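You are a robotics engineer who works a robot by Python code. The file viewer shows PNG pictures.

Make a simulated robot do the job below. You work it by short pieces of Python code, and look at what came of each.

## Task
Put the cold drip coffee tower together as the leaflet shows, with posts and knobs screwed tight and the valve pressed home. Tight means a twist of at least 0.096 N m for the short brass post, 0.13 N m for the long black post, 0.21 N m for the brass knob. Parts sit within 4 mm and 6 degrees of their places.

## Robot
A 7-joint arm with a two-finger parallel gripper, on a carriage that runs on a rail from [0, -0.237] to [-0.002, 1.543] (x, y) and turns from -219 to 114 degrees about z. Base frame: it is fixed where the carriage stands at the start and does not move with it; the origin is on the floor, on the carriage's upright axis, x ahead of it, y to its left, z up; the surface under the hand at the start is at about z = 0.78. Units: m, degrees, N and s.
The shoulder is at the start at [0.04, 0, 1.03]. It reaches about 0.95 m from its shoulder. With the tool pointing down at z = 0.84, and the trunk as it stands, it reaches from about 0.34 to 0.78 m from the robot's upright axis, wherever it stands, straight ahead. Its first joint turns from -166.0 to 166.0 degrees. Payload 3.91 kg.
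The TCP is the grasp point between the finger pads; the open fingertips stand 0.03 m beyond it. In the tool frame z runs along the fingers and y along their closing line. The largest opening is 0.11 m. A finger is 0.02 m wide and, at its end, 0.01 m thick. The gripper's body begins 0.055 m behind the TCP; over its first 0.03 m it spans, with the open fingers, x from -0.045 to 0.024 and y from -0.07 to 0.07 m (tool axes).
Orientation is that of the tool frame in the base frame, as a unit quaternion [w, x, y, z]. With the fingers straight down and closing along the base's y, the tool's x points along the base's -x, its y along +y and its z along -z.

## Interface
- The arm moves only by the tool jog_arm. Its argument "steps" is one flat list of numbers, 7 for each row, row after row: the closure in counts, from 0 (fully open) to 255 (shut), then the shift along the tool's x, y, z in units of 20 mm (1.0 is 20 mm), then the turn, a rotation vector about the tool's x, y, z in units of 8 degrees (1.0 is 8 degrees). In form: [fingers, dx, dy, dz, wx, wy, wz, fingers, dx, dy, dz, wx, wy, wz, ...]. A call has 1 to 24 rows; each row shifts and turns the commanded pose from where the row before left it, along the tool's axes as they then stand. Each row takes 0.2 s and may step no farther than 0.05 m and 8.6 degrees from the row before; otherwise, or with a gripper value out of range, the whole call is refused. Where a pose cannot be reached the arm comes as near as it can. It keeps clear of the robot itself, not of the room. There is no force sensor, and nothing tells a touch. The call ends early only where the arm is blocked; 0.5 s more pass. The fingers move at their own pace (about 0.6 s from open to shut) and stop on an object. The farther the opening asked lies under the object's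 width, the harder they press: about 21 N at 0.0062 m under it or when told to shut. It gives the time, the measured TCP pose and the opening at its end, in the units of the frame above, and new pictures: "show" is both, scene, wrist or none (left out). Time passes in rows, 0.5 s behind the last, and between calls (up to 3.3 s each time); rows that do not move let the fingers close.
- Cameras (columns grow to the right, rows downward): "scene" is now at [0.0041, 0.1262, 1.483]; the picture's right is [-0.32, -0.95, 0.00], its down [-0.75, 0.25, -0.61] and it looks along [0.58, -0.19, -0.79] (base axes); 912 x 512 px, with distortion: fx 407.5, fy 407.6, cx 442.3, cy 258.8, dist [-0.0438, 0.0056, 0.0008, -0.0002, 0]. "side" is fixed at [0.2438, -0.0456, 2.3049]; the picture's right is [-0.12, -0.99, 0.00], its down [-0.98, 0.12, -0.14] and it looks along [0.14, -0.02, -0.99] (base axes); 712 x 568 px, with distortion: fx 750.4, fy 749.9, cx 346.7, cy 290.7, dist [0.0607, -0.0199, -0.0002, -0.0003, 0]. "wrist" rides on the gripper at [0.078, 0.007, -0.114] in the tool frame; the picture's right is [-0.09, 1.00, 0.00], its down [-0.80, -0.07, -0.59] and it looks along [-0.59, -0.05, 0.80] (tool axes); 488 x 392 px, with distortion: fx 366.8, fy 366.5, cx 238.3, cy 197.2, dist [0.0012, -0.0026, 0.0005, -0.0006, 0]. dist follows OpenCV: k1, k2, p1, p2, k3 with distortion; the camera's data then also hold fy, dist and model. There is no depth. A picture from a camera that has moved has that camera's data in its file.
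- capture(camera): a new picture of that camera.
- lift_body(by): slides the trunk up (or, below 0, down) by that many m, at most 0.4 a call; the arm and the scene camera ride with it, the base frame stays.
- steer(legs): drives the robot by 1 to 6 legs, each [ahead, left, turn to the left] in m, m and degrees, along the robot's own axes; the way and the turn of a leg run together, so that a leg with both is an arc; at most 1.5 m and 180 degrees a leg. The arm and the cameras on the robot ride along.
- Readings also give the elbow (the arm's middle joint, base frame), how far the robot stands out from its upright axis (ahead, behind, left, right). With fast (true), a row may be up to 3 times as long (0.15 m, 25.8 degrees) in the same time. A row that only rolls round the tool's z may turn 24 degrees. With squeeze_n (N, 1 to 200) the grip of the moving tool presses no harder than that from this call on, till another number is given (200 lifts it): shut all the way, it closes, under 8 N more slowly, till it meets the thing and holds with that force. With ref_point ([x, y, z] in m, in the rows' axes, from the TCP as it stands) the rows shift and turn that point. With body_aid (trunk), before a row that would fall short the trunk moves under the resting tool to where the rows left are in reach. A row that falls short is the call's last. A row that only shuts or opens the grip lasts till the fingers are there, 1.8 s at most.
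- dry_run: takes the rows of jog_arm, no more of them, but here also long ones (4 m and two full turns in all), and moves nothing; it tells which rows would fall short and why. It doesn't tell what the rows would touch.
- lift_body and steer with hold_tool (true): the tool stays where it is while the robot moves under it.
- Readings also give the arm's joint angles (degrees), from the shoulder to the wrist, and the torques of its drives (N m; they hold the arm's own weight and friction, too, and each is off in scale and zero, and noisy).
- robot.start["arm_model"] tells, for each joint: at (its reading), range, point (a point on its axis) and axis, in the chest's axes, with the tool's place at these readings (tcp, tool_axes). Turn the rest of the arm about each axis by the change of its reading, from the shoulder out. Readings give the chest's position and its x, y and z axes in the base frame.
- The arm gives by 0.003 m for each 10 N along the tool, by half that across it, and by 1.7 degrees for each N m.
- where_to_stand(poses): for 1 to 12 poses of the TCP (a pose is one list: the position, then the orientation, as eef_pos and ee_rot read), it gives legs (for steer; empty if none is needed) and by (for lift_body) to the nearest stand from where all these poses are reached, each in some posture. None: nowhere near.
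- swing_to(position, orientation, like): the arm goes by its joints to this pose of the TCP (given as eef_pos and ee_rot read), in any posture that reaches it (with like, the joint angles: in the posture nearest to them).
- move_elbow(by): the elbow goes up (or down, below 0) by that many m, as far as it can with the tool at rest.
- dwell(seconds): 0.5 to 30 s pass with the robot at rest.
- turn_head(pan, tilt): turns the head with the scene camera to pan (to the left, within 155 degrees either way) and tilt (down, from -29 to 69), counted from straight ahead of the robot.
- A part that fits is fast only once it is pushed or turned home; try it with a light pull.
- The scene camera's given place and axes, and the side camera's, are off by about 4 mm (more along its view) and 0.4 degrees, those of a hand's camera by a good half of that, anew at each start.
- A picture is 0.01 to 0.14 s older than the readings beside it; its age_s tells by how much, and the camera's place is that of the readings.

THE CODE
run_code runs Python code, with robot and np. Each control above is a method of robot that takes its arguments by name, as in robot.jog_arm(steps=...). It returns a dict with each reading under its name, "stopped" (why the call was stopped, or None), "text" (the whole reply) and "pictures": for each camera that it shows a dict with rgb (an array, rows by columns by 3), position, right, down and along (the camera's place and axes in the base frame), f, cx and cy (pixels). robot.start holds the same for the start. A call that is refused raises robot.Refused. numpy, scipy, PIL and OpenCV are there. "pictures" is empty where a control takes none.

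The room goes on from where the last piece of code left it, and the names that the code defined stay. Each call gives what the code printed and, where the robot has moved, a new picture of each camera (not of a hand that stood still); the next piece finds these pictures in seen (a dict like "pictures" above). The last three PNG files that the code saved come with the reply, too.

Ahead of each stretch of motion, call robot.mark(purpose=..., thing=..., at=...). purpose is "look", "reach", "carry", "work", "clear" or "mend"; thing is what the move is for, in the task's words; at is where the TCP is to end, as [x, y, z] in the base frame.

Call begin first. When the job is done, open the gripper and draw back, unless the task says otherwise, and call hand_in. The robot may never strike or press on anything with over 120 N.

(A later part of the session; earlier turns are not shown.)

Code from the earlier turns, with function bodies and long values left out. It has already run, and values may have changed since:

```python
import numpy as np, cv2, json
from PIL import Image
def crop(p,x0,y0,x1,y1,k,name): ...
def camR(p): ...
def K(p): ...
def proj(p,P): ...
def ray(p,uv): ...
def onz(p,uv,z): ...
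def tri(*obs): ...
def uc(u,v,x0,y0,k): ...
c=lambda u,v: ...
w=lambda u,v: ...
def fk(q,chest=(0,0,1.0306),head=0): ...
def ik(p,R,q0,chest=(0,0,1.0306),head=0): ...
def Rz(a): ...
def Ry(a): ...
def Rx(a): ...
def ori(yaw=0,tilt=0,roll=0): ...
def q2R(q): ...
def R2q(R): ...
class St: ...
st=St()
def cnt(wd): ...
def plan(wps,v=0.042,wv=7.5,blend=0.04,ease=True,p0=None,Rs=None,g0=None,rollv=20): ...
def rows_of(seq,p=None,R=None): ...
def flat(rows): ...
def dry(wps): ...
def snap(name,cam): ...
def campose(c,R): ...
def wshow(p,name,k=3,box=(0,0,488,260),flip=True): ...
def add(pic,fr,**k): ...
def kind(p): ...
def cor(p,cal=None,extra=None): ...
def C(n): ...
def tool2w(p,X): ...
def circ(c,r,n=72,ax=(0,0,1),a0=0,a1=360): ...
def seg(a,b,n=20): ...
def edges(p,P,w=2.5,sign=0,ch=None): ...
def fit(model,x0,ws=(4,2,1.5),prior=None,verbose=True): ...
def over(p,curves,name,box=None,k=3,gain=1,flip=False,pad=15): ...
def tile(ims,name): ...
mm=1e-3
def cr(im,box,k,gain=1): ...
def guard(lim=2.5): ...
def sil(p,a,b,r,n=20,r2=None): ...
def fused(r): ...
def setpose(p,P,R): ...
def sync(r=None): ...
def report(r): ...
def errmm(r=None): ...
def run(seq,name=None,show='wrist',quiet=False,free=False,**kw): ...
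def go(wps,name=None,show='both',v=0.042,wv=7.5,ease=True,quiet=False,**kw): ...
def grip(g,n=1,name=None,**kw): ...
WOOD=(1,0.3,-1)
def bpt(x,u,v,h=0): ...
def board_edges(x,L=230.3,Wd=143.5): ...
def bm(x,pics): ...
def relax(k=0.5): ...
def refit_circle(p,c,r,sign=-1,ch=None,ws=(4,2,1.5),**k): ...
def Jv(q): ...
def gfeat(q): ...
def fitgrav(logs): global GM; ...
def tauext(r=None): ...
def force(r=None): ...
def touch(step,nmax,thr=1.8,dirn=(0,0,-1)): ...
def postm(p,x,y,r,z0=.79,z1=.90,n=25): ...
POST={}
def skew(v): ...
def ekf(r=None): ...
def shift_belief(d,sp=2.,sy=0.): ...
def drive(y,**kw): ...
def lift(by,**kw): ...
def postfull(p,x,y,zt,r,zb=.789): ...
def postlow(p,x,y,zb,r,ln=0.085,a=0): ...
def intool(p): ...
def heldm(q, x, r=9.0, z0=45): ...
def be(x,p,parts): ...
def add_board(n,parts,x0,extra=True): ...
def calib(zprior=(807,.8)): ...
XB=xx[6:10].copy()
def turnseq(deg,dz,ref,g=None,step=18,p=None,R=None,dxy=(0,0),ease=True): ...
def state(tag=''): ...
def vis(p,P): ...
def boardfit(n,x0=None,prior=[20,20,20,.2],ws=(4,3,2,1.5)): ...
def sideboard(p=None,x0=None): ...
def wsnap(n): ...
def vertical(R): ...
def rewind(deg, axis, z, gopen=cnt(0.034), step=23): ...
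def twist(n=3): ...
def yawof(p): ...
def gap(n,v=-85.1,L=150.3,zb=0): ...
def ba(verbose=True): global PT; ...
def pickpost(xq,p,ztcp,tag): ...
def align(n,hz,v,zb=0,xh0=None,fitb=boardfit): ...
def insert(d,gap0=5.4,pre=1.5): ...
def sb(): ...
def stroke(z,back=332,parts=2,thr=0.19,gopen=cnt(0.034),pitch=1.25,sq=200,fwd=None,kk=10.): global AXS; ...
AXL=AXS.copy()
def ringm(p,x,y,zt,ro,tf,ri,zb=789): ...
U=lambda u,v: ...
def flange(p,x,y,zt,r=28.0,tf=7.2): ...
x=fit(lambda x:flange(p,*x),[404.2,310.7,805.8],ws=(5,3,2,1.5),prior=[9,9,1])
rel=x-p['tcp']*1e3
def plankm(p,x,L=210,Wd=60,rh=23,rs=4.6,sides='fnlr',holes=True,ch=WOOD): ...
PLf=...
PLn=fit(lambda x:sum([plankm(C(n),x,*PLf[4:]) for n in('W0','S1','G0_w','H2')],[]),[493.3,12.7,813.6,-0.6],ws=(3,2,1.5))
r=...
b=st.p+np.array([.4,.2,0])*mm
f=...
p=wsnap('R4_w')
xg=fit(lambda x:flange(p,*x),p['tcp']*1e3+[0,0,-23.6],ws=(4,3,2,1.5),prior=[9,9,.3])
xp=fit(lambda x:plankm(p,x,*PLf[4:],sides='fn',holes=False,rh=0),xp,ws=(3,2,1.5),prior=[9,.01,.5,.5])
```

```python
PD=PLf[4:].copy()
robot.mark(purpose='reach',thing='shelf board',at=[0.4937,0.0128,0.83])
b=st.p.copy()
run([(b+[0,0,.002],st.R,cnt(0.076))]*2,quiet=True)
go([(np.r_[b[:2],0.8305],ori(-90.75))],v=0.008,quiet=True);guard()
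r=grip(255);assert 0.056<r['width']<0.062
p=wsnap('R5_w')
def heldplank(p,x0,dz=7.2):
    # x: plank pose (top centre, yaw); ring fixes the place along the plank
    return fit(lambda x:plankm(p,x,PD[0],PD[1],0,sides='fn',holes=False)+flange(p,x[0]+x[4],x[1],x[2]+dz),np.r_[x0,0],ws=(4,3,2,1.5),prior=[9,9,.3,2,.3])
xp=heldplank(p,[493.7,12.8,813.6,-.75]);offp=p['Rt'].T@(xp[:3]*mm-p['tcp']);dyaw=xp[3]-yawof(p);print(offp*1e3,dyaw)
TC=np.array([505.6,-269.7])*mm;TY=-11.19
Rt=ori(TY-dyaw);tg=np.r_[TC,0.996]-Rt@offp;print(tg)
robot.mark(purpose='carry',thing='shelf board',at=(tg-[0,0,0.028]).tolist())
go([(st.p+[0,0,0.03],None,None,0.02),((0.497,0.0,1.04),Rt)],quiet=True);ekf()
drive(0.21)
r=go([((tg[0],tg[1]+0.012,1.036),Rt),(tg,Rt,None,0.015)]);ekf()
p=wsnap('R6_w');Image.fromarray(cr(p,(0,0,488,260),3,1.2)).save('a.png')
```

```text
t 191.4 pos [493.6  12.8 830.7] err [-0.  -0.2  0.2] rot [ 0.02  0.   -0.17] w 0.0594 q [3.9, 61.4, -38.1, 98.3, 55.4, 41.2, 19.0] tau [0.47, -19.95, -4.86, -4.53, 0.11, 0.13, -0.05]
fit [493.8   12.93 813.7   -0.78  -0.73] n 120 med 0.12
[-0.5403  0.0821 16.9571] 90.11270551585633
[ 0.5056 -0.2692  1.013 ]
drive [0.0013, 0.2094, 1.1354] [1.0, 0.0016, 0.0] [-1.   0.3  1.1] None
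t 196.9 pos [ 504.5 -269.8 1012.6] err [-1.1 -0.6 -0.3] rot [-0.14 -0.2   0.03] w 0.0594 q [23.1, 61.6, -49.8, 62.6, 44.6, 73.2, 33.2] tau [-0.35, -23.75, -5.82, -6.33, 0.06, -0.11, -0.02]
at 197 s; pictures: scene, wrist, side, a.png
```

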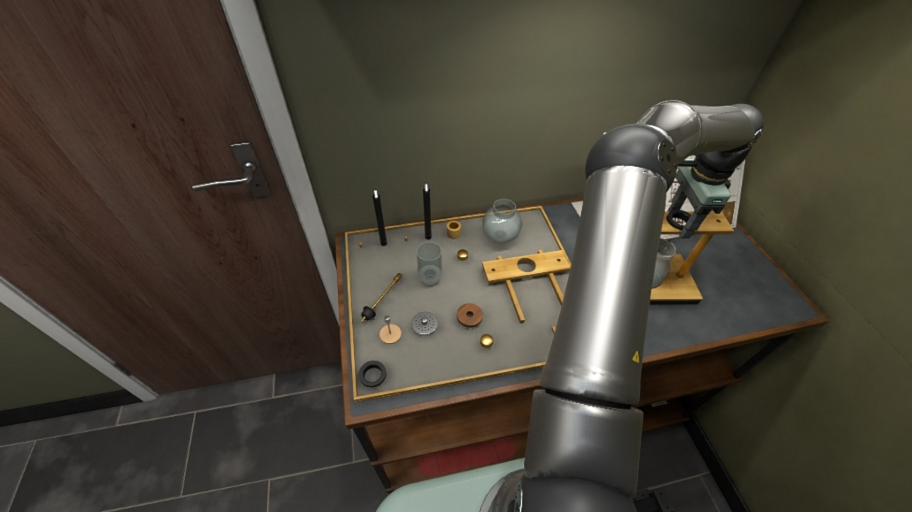

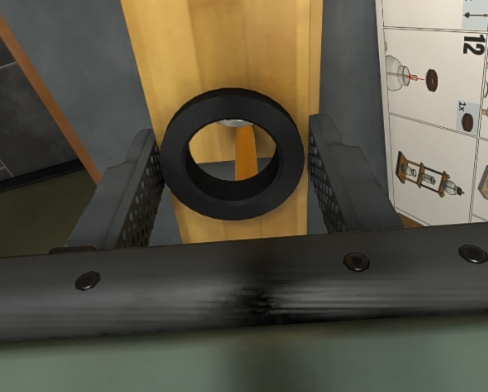

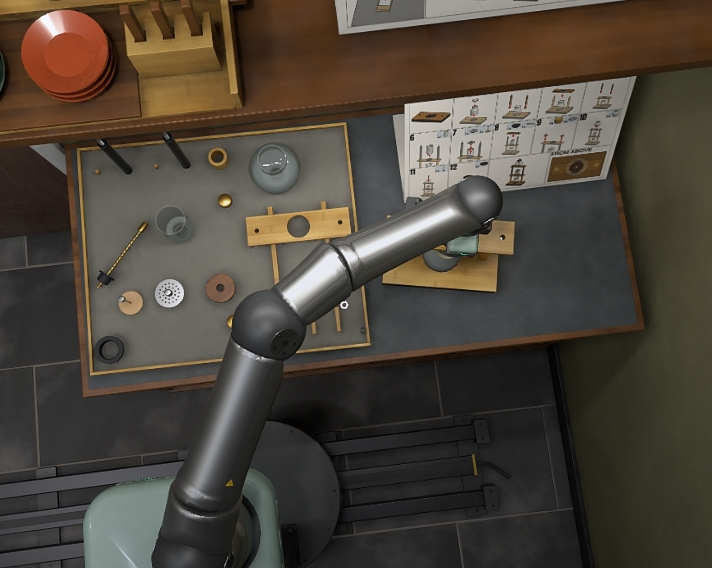

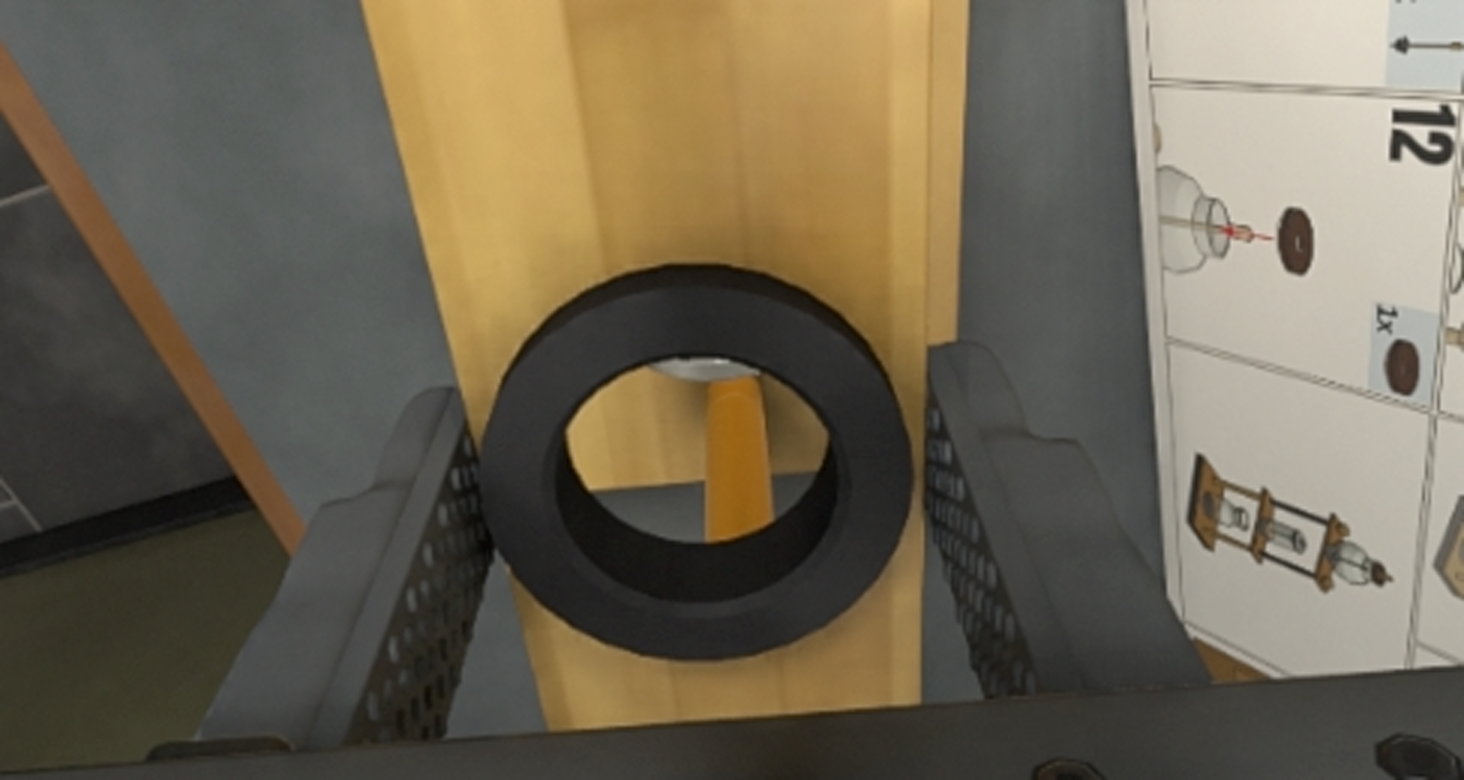

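```python
def basem(p,x):
    s=bpt(x,0,-85.1)
    return [(p,seg(bpt(x,69.99,55),bpt(x,69.99,-62),30),0,WOOD),(p,seg(bpt(x,-38,-114.88),bpt(x,-12,-114.88),12),0,WOOD),(p,seg(bpt(x,14,-114.88),bpt(x,24,-114.88),6),0,WOOD)]+[(p,e,0) for e in sil(p,s+[0,0,.012],s+[0,0,.058],.009,15)]
xb=fit(lambda x:basem(p,x),XB,ws=(4,3,2,1.5),prior=[9,9,.3,.3])
c=tool2w(p,offp)*1e3
xp=heldplank(p,np.r_[c,yawof(p)+dyaw]);print('offp',p['Rt'].T@(xp[:3]*mm-p['tcp'])*1e3)
print('d',xb-xp[:4])
over(p,[m[1] for m in basem(p,xb)+plankm(p,xp,PD[0],PD[1],0,sides='fn',holes=False)],'a.png',box=(110,0,350,245),k=5)
```

```text
fit [ 505.97 -269.01  806.61  -11.16] n 73 med 0.11
fit [ 504.6  -269.41  995.88  -11.16   -0.79] n 121 med 0.13
offp [-0.3689  0.1337 16.8931]
d [   1.3642    0.3961 -189.2695    0.0008]
a.png box (110, 0, 350, 245) k 5
at 197 s; pictures: a.png
```

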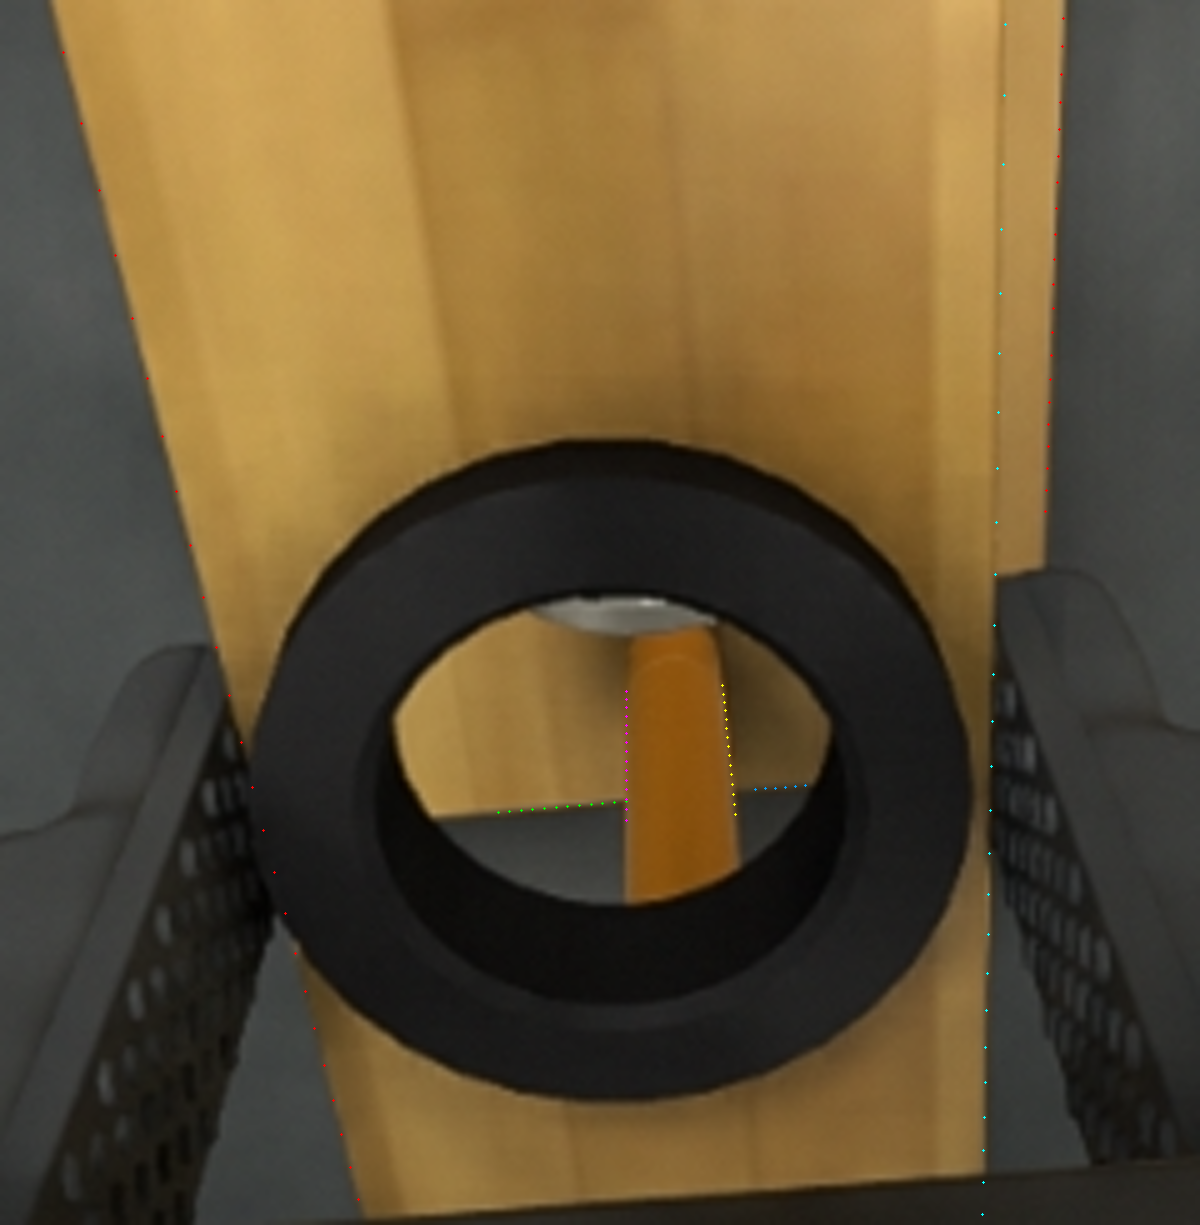

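```python
b=st.p+np.array([1.2,.1,0])*mm
go([(b+[0,0,-0.004],),(b+[0,0,-0.0125],)],v=0.005,quiet=True);f=state()
if f[2]<2.5:
    go([(b+[0,0,-0.027],)],v=0.005,quiet=True);f=state()
    if f[2]<1.5: touch(2,3)
p=wsnap('R7_w');xp=heldplank(p,np.r_[tool2w(p,offp)*1e3,yawof(p)+dyaw])
```

```text
j7 33.2 z 1000.2 err [-0.3  0.6 -0.1] yawerr -0.04 F [ 1.   -2.79 -1.31 -0.02  0.19] t7 0.13 w 0.0594
 j7 32.9 z 986.6 err [-0.3  1.3  0.8] yawerr -0.1 F [-0.34 -1.07 -0.65 -0.08  0.04] t7 0.02 w 0.0594
  z cmd 983.8 err [-0.5  1.1  1.2] F [-0.48 -2.62  0.22 -0.1   0.06 -0.02]
  z cmd 981.8 err [0.1 1.2 2.4] F [-0.15 -0.88  2.22  0.32 -0.04  0.05]
fit [ 506.39 -268.72  967.51  -11.09   -0.79] n 122 med 0.13
at 200 s; pictures: scene, wrist, side
```

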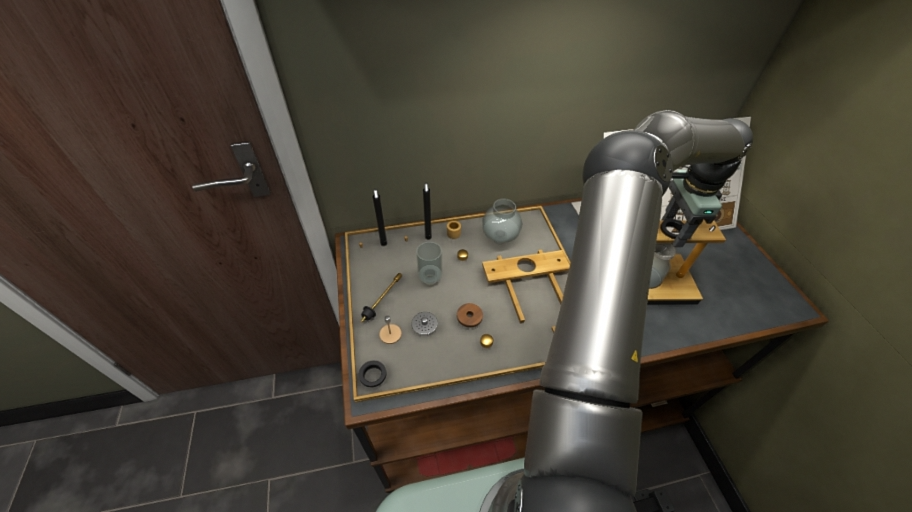

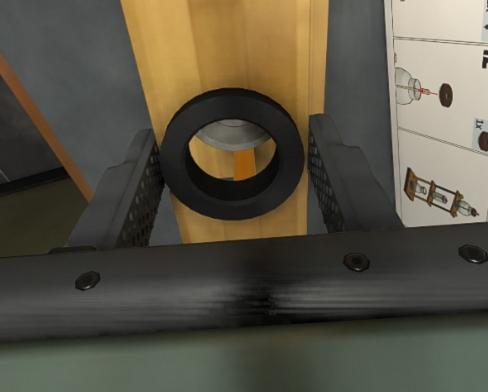

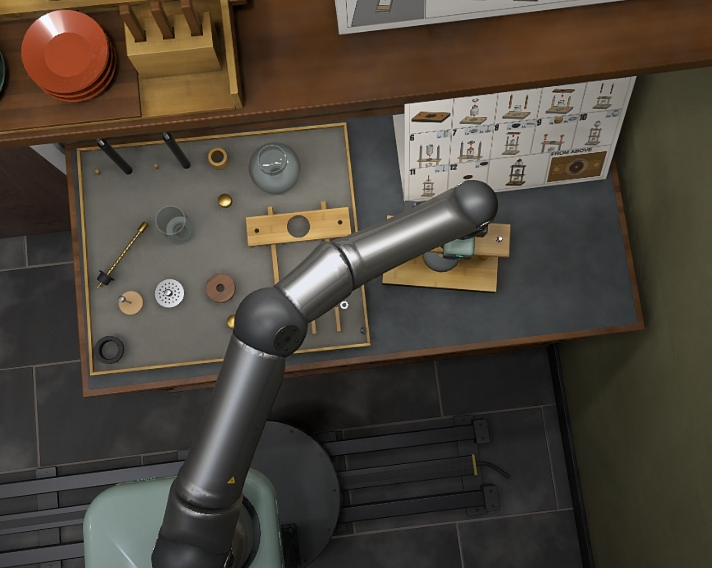

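```python
XM=np.array([505.9,-269.3,967.3,-11.15])
p=C('Q1_w');x2=fit(lambda x:postfull(p,*x)+[(p,circ([x[0]*mm,x[1]*mm,.789],x[3]*mm,16,a0=120,a1=240),0)],POST['p2b']+[1,1,0,0],ws=(4,3,2,1.5))
print(ik(np.array([.759,.349,1.015]),ori(0),np.array([-16,70,-20,30,20,80,0.]),st.last['chest position']))
robot.mark(purpose='clear',thing='shelf board',at=[0.505,-0.27,1.04])
run([(st.p+[0,0,.002],st.R,cnt(0.078))]*2,quiet=True)
robot.mark(purpose='reach',thing='long black post',at=[0.759,0.349,0.945])
r=go([(st.p+[0,0,0.05],None,None,0.03),((0.56,-0.12,1.06),ori(-60),cnt(0.06)),((0.66,0.15,1.05),ori(0),cnt(0.042)),((0.745,0.335,1.035),),((0.759,0.349,1.016),None,None,0.025)],wv=8.3);print(ekf().round(2))
p=wsnap('K1_w')
xq=fit(lambda x:postfull(p,*x)+[(p,circ([x[0]*mm,x[1]*mm,.789],x[3]*mm,16,a0=120,a1=240),0)],x2,ws=(5,3,2,1.5))
```

```text
fit [759.55 350.03 953.51   8.8 ] n 99 med 0.12
(array([-12.9795,  70.2726,  -8.8908,  27.1796,   8.4332,  82.8457,   8.9072]), np.float64(7.230854809516475e-05))
t 205.3 pos [ 757.2  350.9 1014.9] err [-1.8  1.9 -1.1] rot [-0.25  0.13  0.16] w 0.0424 q [-17.6, 71.3, -28.5, 28.2, 26.8, 83.8, 4.4] tau [-0.31, -26.65, -1.53, -8.1, 0.21, -0.16, -0.05]
[-1.54  1.3  -0.76 -0.03  0.02  0.13]
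fit [758.75 350.22 955.37   8.69] n 107 med 0.24
at 205 s; pictures: scene, wrist, side
```

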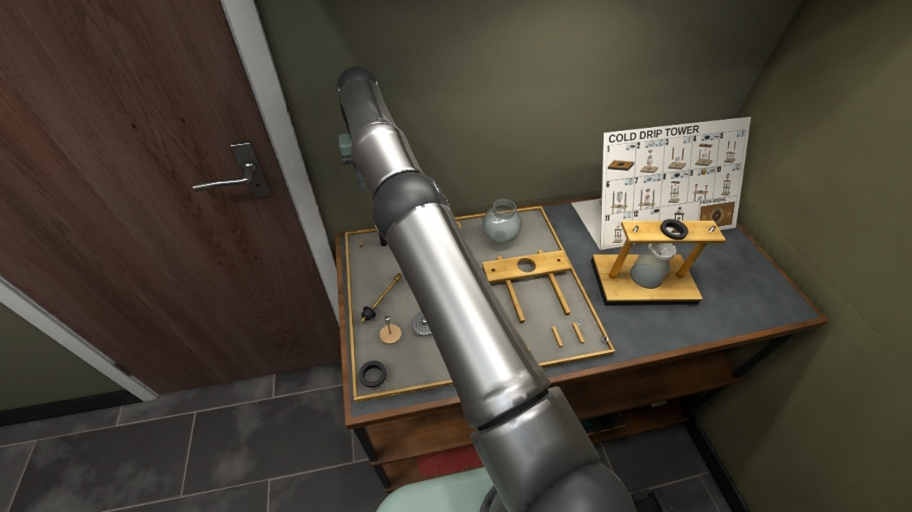

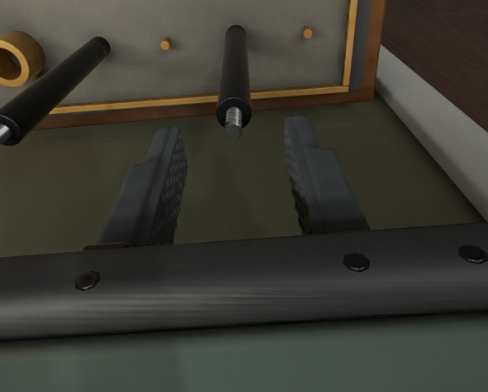

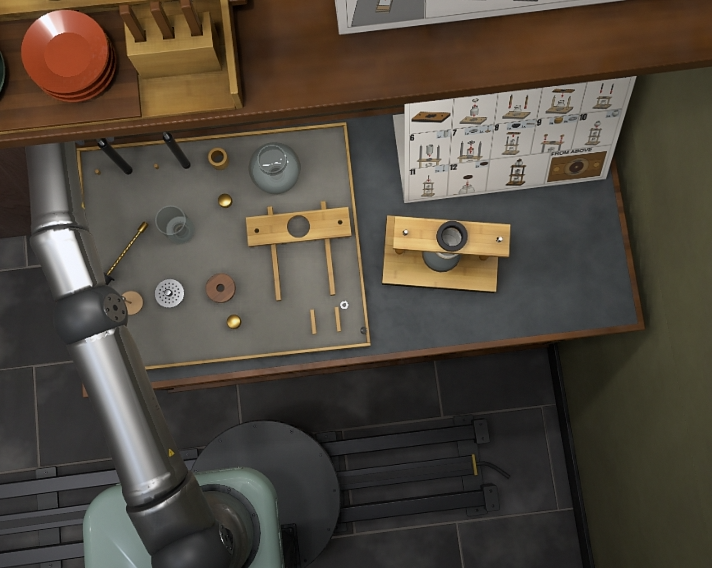

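```python
hz=pickpost(xq,p,0.945,'K');print(hz)
sL=bpt(XM,0,85.1,0)
robot.mark(purpose='carry',thing='long black post',at=[sL[0],sL[1],1.127])
r=go([(st.p+[0,0,0.035],None,None,0.025),((0.69,0.32,1.10),),((0.59,0.08,1.17),ori(60)),((sL[0]+.003,sL[1]+.025,1.175),ori(114)),((sL[0],sL[1],1.165),ori(118)),((sL[0],sL[1],1.145),None,None,0.02)],wv=8.3);print(ekf().round(2),force().round(2))
def midm(p,x): return plankm(p,x,PD[0],PD[1],0,holes=False,ch=None)
def midfit(n,x0=None,ws=(4,3,2,1.5)):
    p=C(n);return fit(lambda x:midm(p,x),XM if x0 is None else x0,ws=ws,prior=[9,9,.4,.15],verbose=False)
def align2(n,hz,v):
    p=wsnap(n);x=midfit(n);q=intool(p)
    xh=fit(lambda x:heldm(q,x,8.85),[0,0,hz,0,0],prior=[5,5,.01,.3,2],ws=(5,3,2,1.5))
    foot=tool2w(p,xh[:3]*mm);s=bpt(x,0,v,0);print('plank',x.round(2),'stud-foot',((s-foot)*1e3).round(2))
    over(p,[m[1] for m in midm(p,x)]+[circ(s,.004,16),circ(foot,.009,24)],'a.png',box=(130,0,350,130),k=6,gain=1.2)
    return s-foot,xh
d,xh=align2('K4_w',hz,85.1)
```

```text
fit [759.08 349.72   8.77] n 78 med 0.12
rel [-1.0101 -0.2033]
t 207.0 pos [760.2 350.6 945.5] err [0.8 0.5 0.6] rot [-0.15  0.05  0.2 ] w 0.0176 q [-17.7, 75.7, -27.2, 30.3, 26.8, 77.2, 3.9] tau [0.46, -26.25, -2.16, -7.8, 0.06, -0.07, -0.09]
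155.86329997228324
t 211.8 pos [ 521.9 -185.6 1145. ] err [-0.5  0.2 -0. ] rot [-0.25 -0.02 -0.05] w 0.0176 q [30.5, 39.2, -15.9, 67.0, 10.2, 74.9, -163.4] tau [0.0, -21.86, -1.57, -9.34, -0.05, -0.01, -0.03]
[-0.3   0.15  0.02 -0.01 -0.01 -0.02] [ 0.74 -0.34 -1.29  0.15 -0.04  0.05]
fit [  0.77   0.23 155.86   0.73   0.11] n 87 med 0.12
plank [ 505.99 -268.46  972.    -11.33] stud-foot [ -0.31   2.04 -17.36]
a.png box (130, 0, 350, 130) k 6
at 212 s; pictures: scene, wrist, side, a.png
```

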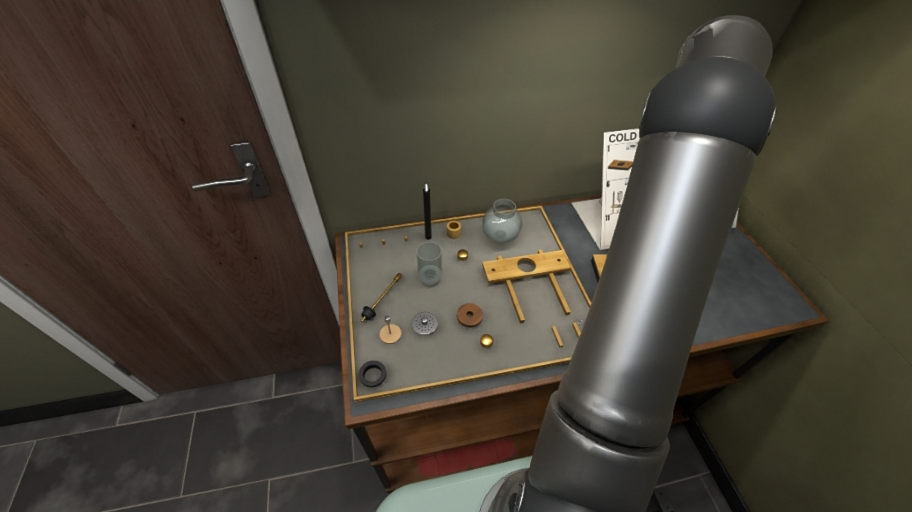

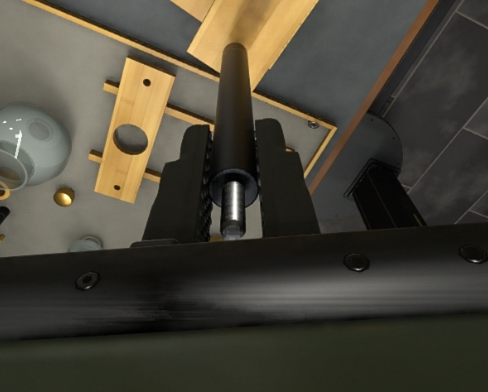

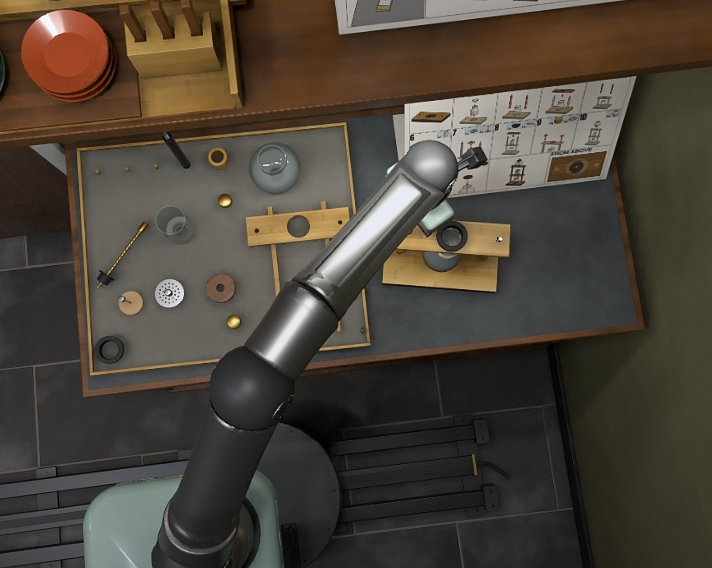

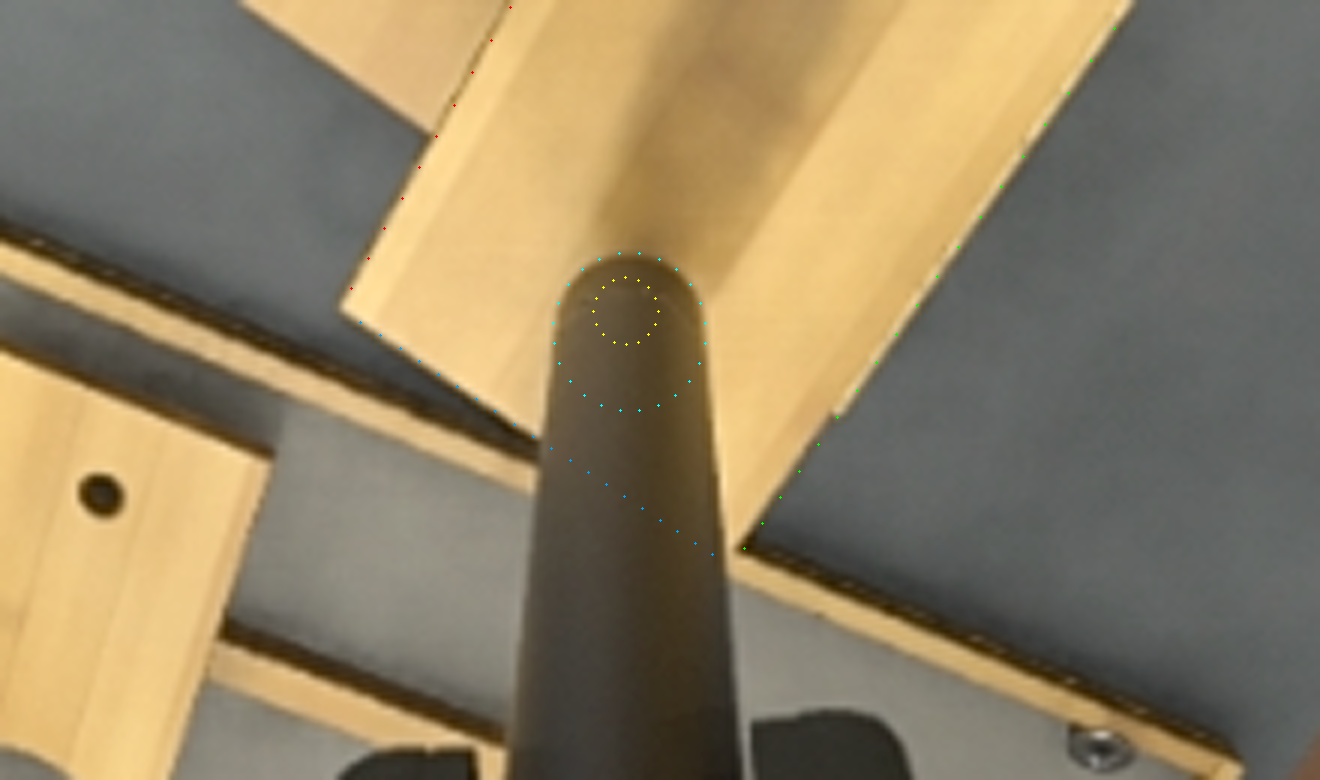

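```python
p=C('K4_w');h_,l_=PD[1]/2,PD[0]/2
def mm2(x): return [(p,seg(bpt(x,h_,79),bpt(x,h_,102),25),0),(p,seg(bpt(x,-h_,86),bpt(x,-h_,102),20),0),(p,seg(bpt(x,27,l_),bpt(x,5,l_),20),0),(p,seg(bpt(x,h_,50),bpt(x,h_,74),20),0)]
x=fit(mm2,XM,ws=(2.5,1.5,1),prior=[9,9,.15,.05])
foot=tool2w(p,xh[:3]*mm);s_=bpt(x,0,85.1,0);d=s_-foot;print(d*1e3,foot*1e3,AXL*1e3)
over(p,[m[1] for m in mm2(x)]+[circ(s_,.004,16)],'a.png',box=(170,0,320,110),k=7,gain=1.)
```

```text
fit [ 506.1  -268.63  967.24  -11.17] n 74 med 0.11
[ -0.4411   1.9181 -22.1189] [ 523.024  -187.059   989.3598] [ 522.1235 -186.1613]
a.png box (170, 0, 320, 110) k 7
at 212 s; pictures: a.png
```

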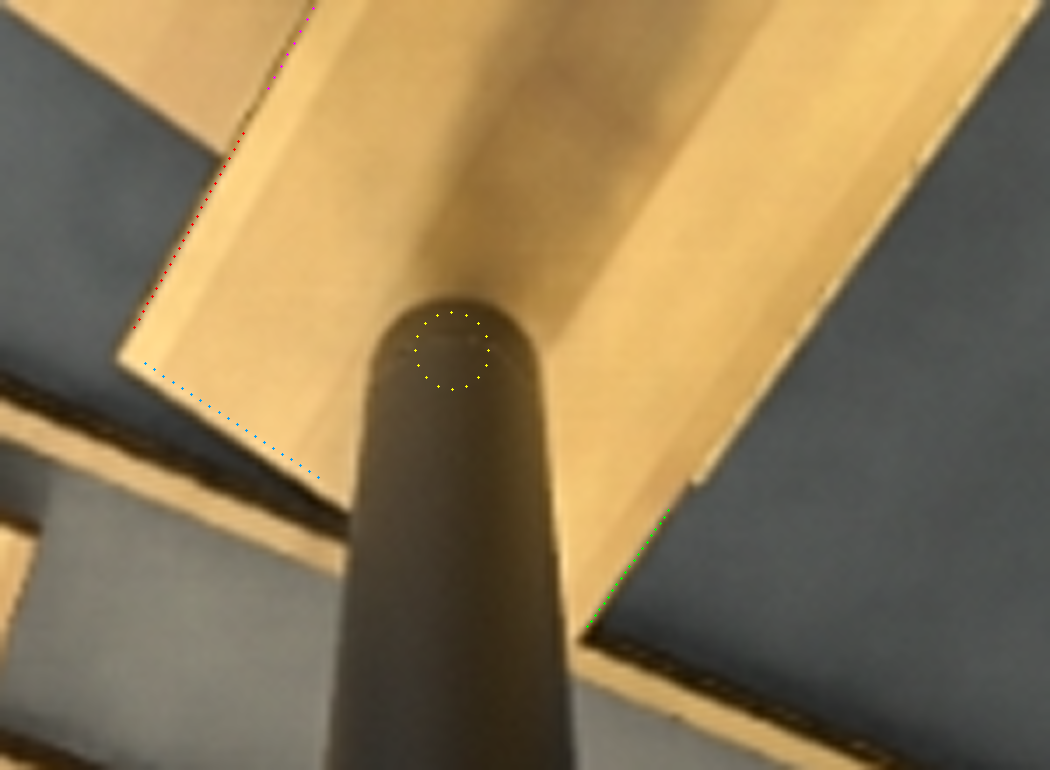

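```python
x=fit(mm2,x+[.25,1.2,0,0],ws=(1.5,1),prior=[9,9,.15,.05]);print('by shelf',(bpt(x,0,85.4,0)-foot)*1e3)
def bm2(x): return [(p,seg(bpt(x,52,114.88),bpt(x,14,114.88),20),0),(p,seg(bpt(x,-69.99,110),bpt(x,-69.99,40),25),0)]
cn=onz(p,uc(702,488,170,0,7),.8067)*1e3;x0=XB.copy();x0[:2]+=(cn-bpt(XB,-69.99,114.88)*1e3)[:2];print(x0)
xb=fit(bm2,x0,ws=(1.5,1),prior=[9,9,.15,.05]);print('by base',(bpt(xb,0,85.1,0)-foot)*1e3)
over(p,[m[1] for m in mm2(x)+bm2(xb)],'a.png',box=(160,0,320,110),k=6,gain=1.)
```

```text
fit [ 506.34 -267.17  967.21  -11.19] n 77 med 0.11
by shelf [ -0.1096   3.6672 -22.1497]
[ 504.9413 -268.7424  806.6817  -11.2024]
fit [ 505.72 -268.56  806.68  -11.2 ] n 43 med 0.01
by base [  -0.7763    1.9733 -182.6782]
a.png box (160, 0, 320, 110) k 6
at 212 s; pictures: a.png
```

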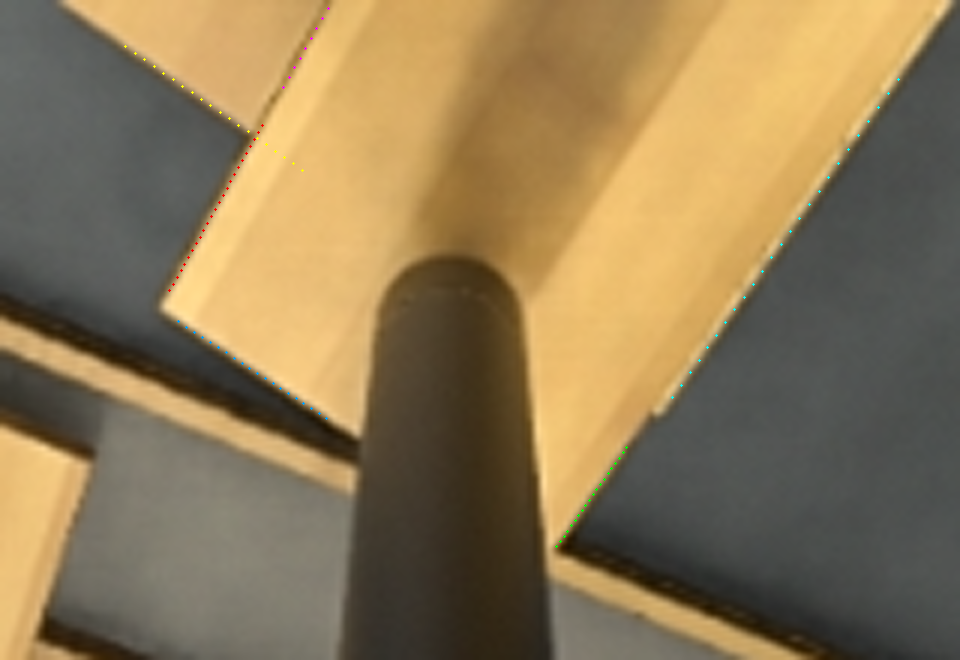

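```python
def insert(d,gap0=5.2,pre=1.5):
    dz=d[2]*1e3+gap0;b=st.p+np.r_[d[:2],0]
    go([(b+[0,0,(dz+8)*mm],),(b+[0,0,(dz+2)*mm],)],v=0.005,quiet=True);f=state('in')
    if f[2]>2.5: raise RuntimeError('caught on the stud')
    go([(b+[0,0,(dz-pre)*mm],)],v=0.005,quiet=True);f=state('on')
    if f[2]<1.2: touch(1.5,3,thr=1.2)
    return force()
f=insert(np.array([-.5,2.4,-22.1])*mm);assert f[2]<7
robot.mark(purpose='work',thing='long black post',at=(st.p+[0,0,-0.005]).tolist())
ref=np.array([0.0007,0.0001,0]);fs=[f[:2]]
for i in range(2):
    run(turnseq(166,-0.0006,ref,step=20),quiet=True);f=state();fs.append(f[:2])
    if np.abs(f[:2]).max()>8 or f[2]>10: break
AXS=(st.p+st.R@ref)[:2];print(AXS,sb())
```

```text
in j7 -163.3 z 1131.0 err [-1.6  0.2  0.9] yawerr 0.21 F [ 0.78 -1.66 -0.66  0.18  0.09] t7 -0.06 w 0.0176
on j7 -163.4 z 1128.2 err [-1.  -0.4  1.6] yawerr 0.17 F [ 1.81 -2.73  1.68  0.52  0.19] t7 -0.07 w 0.0175
 j7 -11.2 z 1126.7 err [ 0.  -2.4  0.7] yawerr 0.37 F [ 4.13 -5.61 -0.4  -0.04 -0.12] t7 -0.09 w 0.0175
 j7 143.5 z 1126.8 err [-0.9 -1.4  1.4] yawerr -0.05 F [-0.22 -3.42  0.17 -0.04 -0.14] t7 -0.05 w 0.0175
[ 0.5218 -0.1839] [ 505.84 -269.22  -10.95]
at 218 s; pictures: scene, wrist, side
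```

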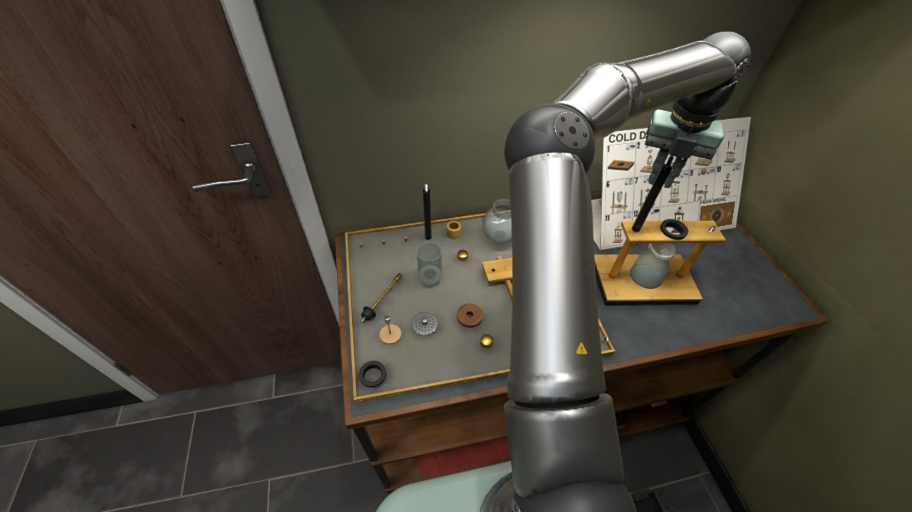

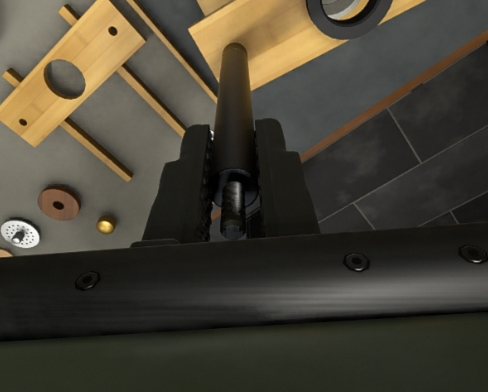

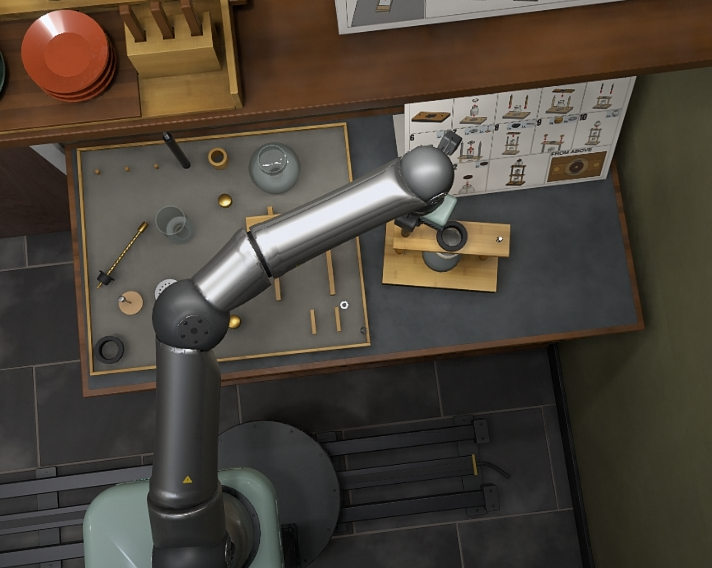

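```python
AXS=np.array([522.0,-185.7])*mm
z=1.1255
for k in range(4):
    done=stroke(z-k*0.0012,parts=2 if k<3 else 3,thr=0.2,kk=8.);print(k,done,AXS*1e3)
    if done: break
if k==3 and st.last['joint angles'][6]>100:
    run(turnseq(20,0,[0,0,0],step=8),quiet=True);state();print(twist(4))
print(sb())
```

```text
shut j7 -163.6 z 1127.0 err [-1.   1.2  1.5] yawerr 0.0 F [-0.02  0.59  0.7  -0.13 -0.04] t7 -0.01 w 0.0175
 j7 -11.5 z 1125.7 err [ 0.  -1.   0.8] yawerr 0.23 F [ 2.51 -1.73  1.51 -0.04 -0.06] t7 -0.1 w 0.0176
 j7 143.6 z 1125.2 err [-0.1  0.3  0.9] yawerr 0.21 F [-0.41 -0.48  1.75  0.12 -0.15] t7 -0.05 w 0.0176
0 False [ 522.3143 -185.9163]
shut j7 -164.3 z 1125.0 err [-0.2 -0.4  0.7] yawerr -0.21 F [-0.22  0.05  0.91  0.1  -0.02] t7 -0.08 w 0.0173
 j7 -12.1 z 1123.9 err [ 0.  -0.4  0.2] yawerr 0.07 F [ 0.22  0.76  2.01 -0.21  0.01] t7 0.01 w 0.0173
 j7 143.4 z 1124.0 err [-1.   0.4  0.8] yawerr -0.07 F [ 0.85 -1.35 -0.53  0.28  0.16] t7 -0.1 w 0.0173
1 False [ 522.3414 -185.8216]
shut j7 -164.2 z 1123.3 err [-0.1  0.1  0.2] yawerr -0.22 F [-0.51  0.64  0.55 -0.13 -0.05] t7 -0.04 w 0.0175
 j7 -12.3 z 1122.6 err [-0.5  0.1  0.1] yawerr -0.02 F [-0.32  0.84 -0.22 -0.22 -0.19] t7 -0.07 w 0.0175
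 j7 143.4 z 1122.6 err [-0.2 -0.2  0.6] yawerr 0.23 F [ 0.36 -0.13 -0.45 -0.03  0.01] t7 -0.09 w 0.0175
2 False [ 522.3019 -185.7167]
shut j7 -163.7 z 1122.6 err [-0.2  0.1  0.7] yawerr -0.21 F [-0.16  0.73  0.28 -0.14 -0.02] t7 -0.03 w 0.0176
 j7 -63.5 z 1121.9 err [0.5 0.2 0.4] yawerr -0.1 F [ 2.75  0.61  2.43  0.31 -0.17] t7 -0.08 w 0.0176
 j7 39.0 z 1121.9 err [-1.  -0.7  0.8] yawerr -0.06 F [1.71 0.06 2.91 0.3  0.19] t7 -0.3 w 0.0176
twist 0.2124056556851853 [0.3  0.18 0.17]
3 True [ 522.3019 -185.7167]
[ 505.82 -269.28  -11.05]
at 255 s; pictures: scene, wrist, side
```

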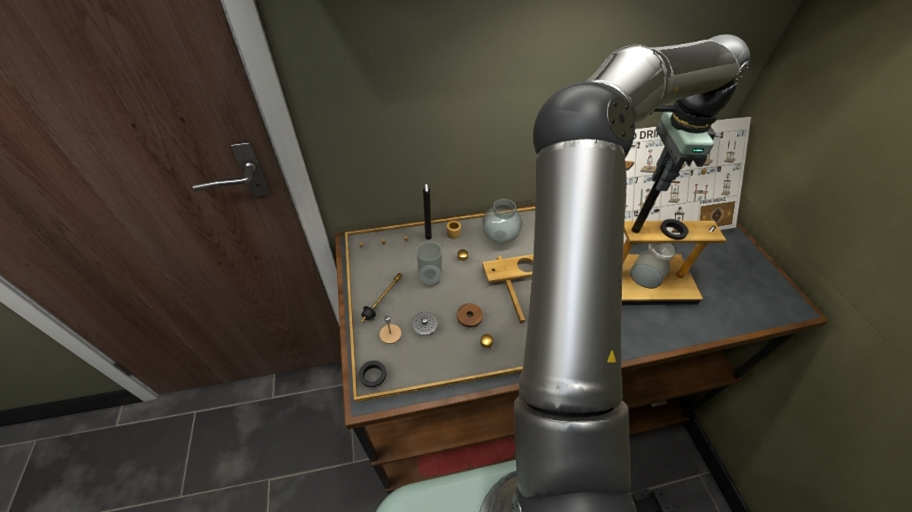

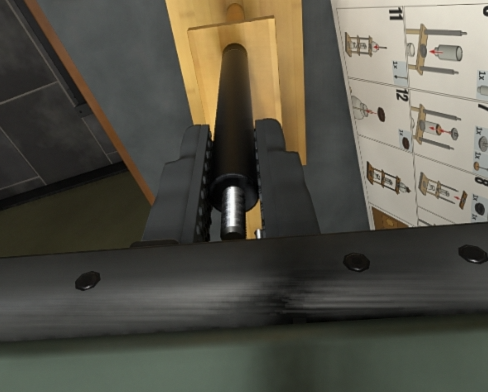

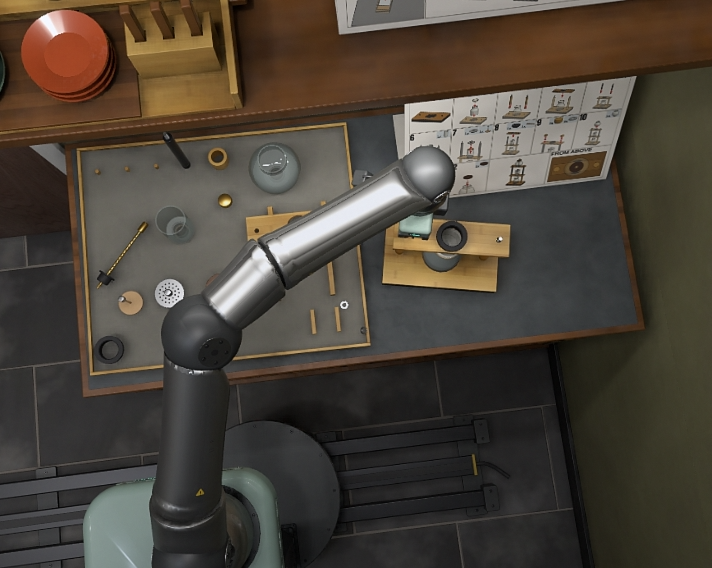

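```python
run(turnseq(45,0,[0,0,0],step=10),quiet=True);state();print(twist(4),sb())
```

```text
j7 81.2 z 1121.3 err [-2.7 -1.3  0.2] yawerr 0.04 F [-1.47 -0.52  2.51 -0.13 -0.  ] t7 -0.18 w 0.0177
(0.1332384567566508, array([0.18, 0.18, 0.08, 0.11])) [ 505.78 -269.27  -11.08]
at 258 s; pictures: scene, wrist, side
```

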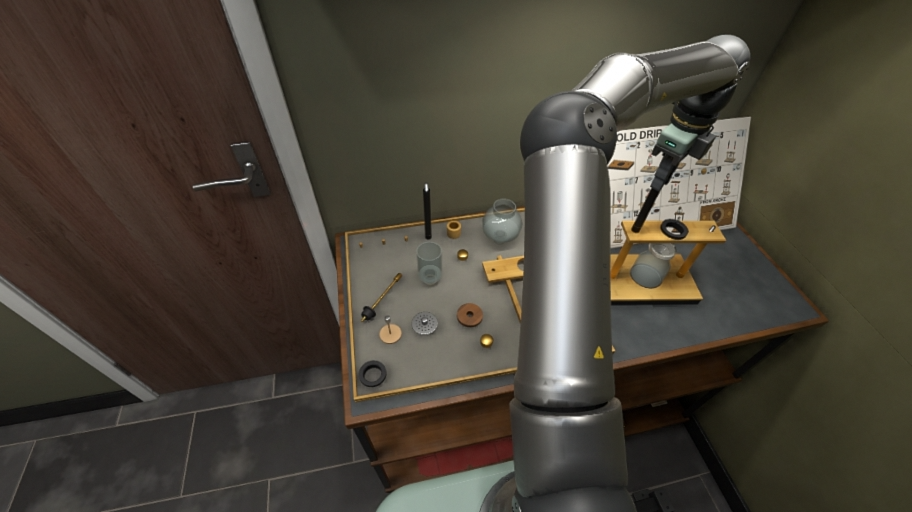

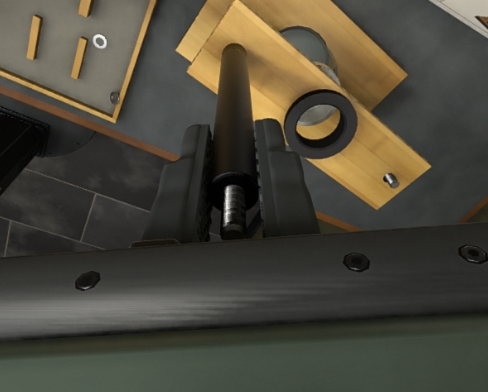

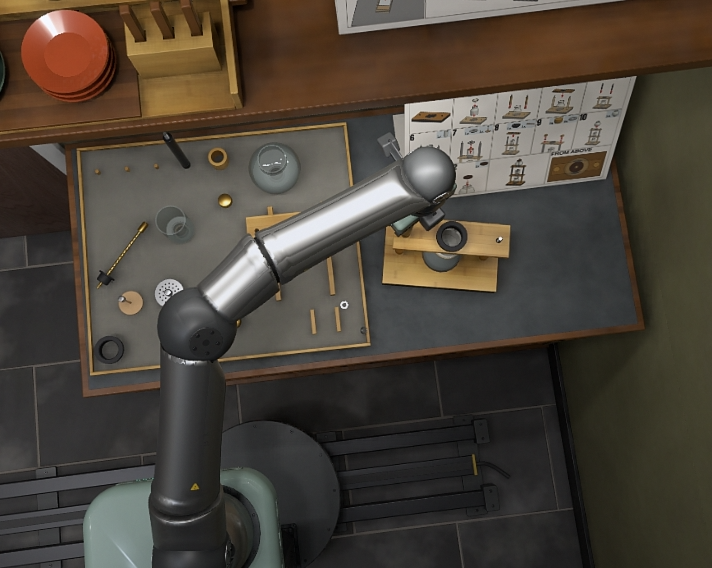

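```python
p=wsnap('K5_w')
def mm3(p,x): return [(p,seg(bpt(x,30,-100),bpt(x,30,-30),25),0),(p,seg(bpt(x,-30,-100),bpt(x,-30,-40),20),0),(p,seg(bpt(x,27,-105),bpt(x,-27,-105),20),0),(p,seg(bpt(x,30,100),bpt(x,30,20),20),0),(p,seg(bpt(x,27,105),bpt(x,-27,105),20),0)]
x=fit(lambda x:mm3(p,x),XM,ws=(4,3,2,1.2),prior=[9,9,.5,.3]);a=yawof(p)
s_=bpt(x,0,85.1)
g=fit(lambda y:[(p,circ(s_+[0,0,y[0]*mm],.0089,24,a0=a+120,a1=a+240),0)],[1],ws=(3,2,1.5))
over(p,[m[1] for m in mm3(p,x)]+[circ(s_,.0089,24),circ(bpt(x,0,-85.1,10.5),.003,12),circ(bpt(x,0,-85.1,0),.0045,12)],'a.png',box=(170,0,440,215),k=5)
```

```text
fit [ 504.11 -268.42  966.54  -11.44] n 104 med 0.06
fit [1.83] n 24 med 0.75
a.png box (170, 0, 440, 215) k 5
at 258 s; pictures: a.png
```

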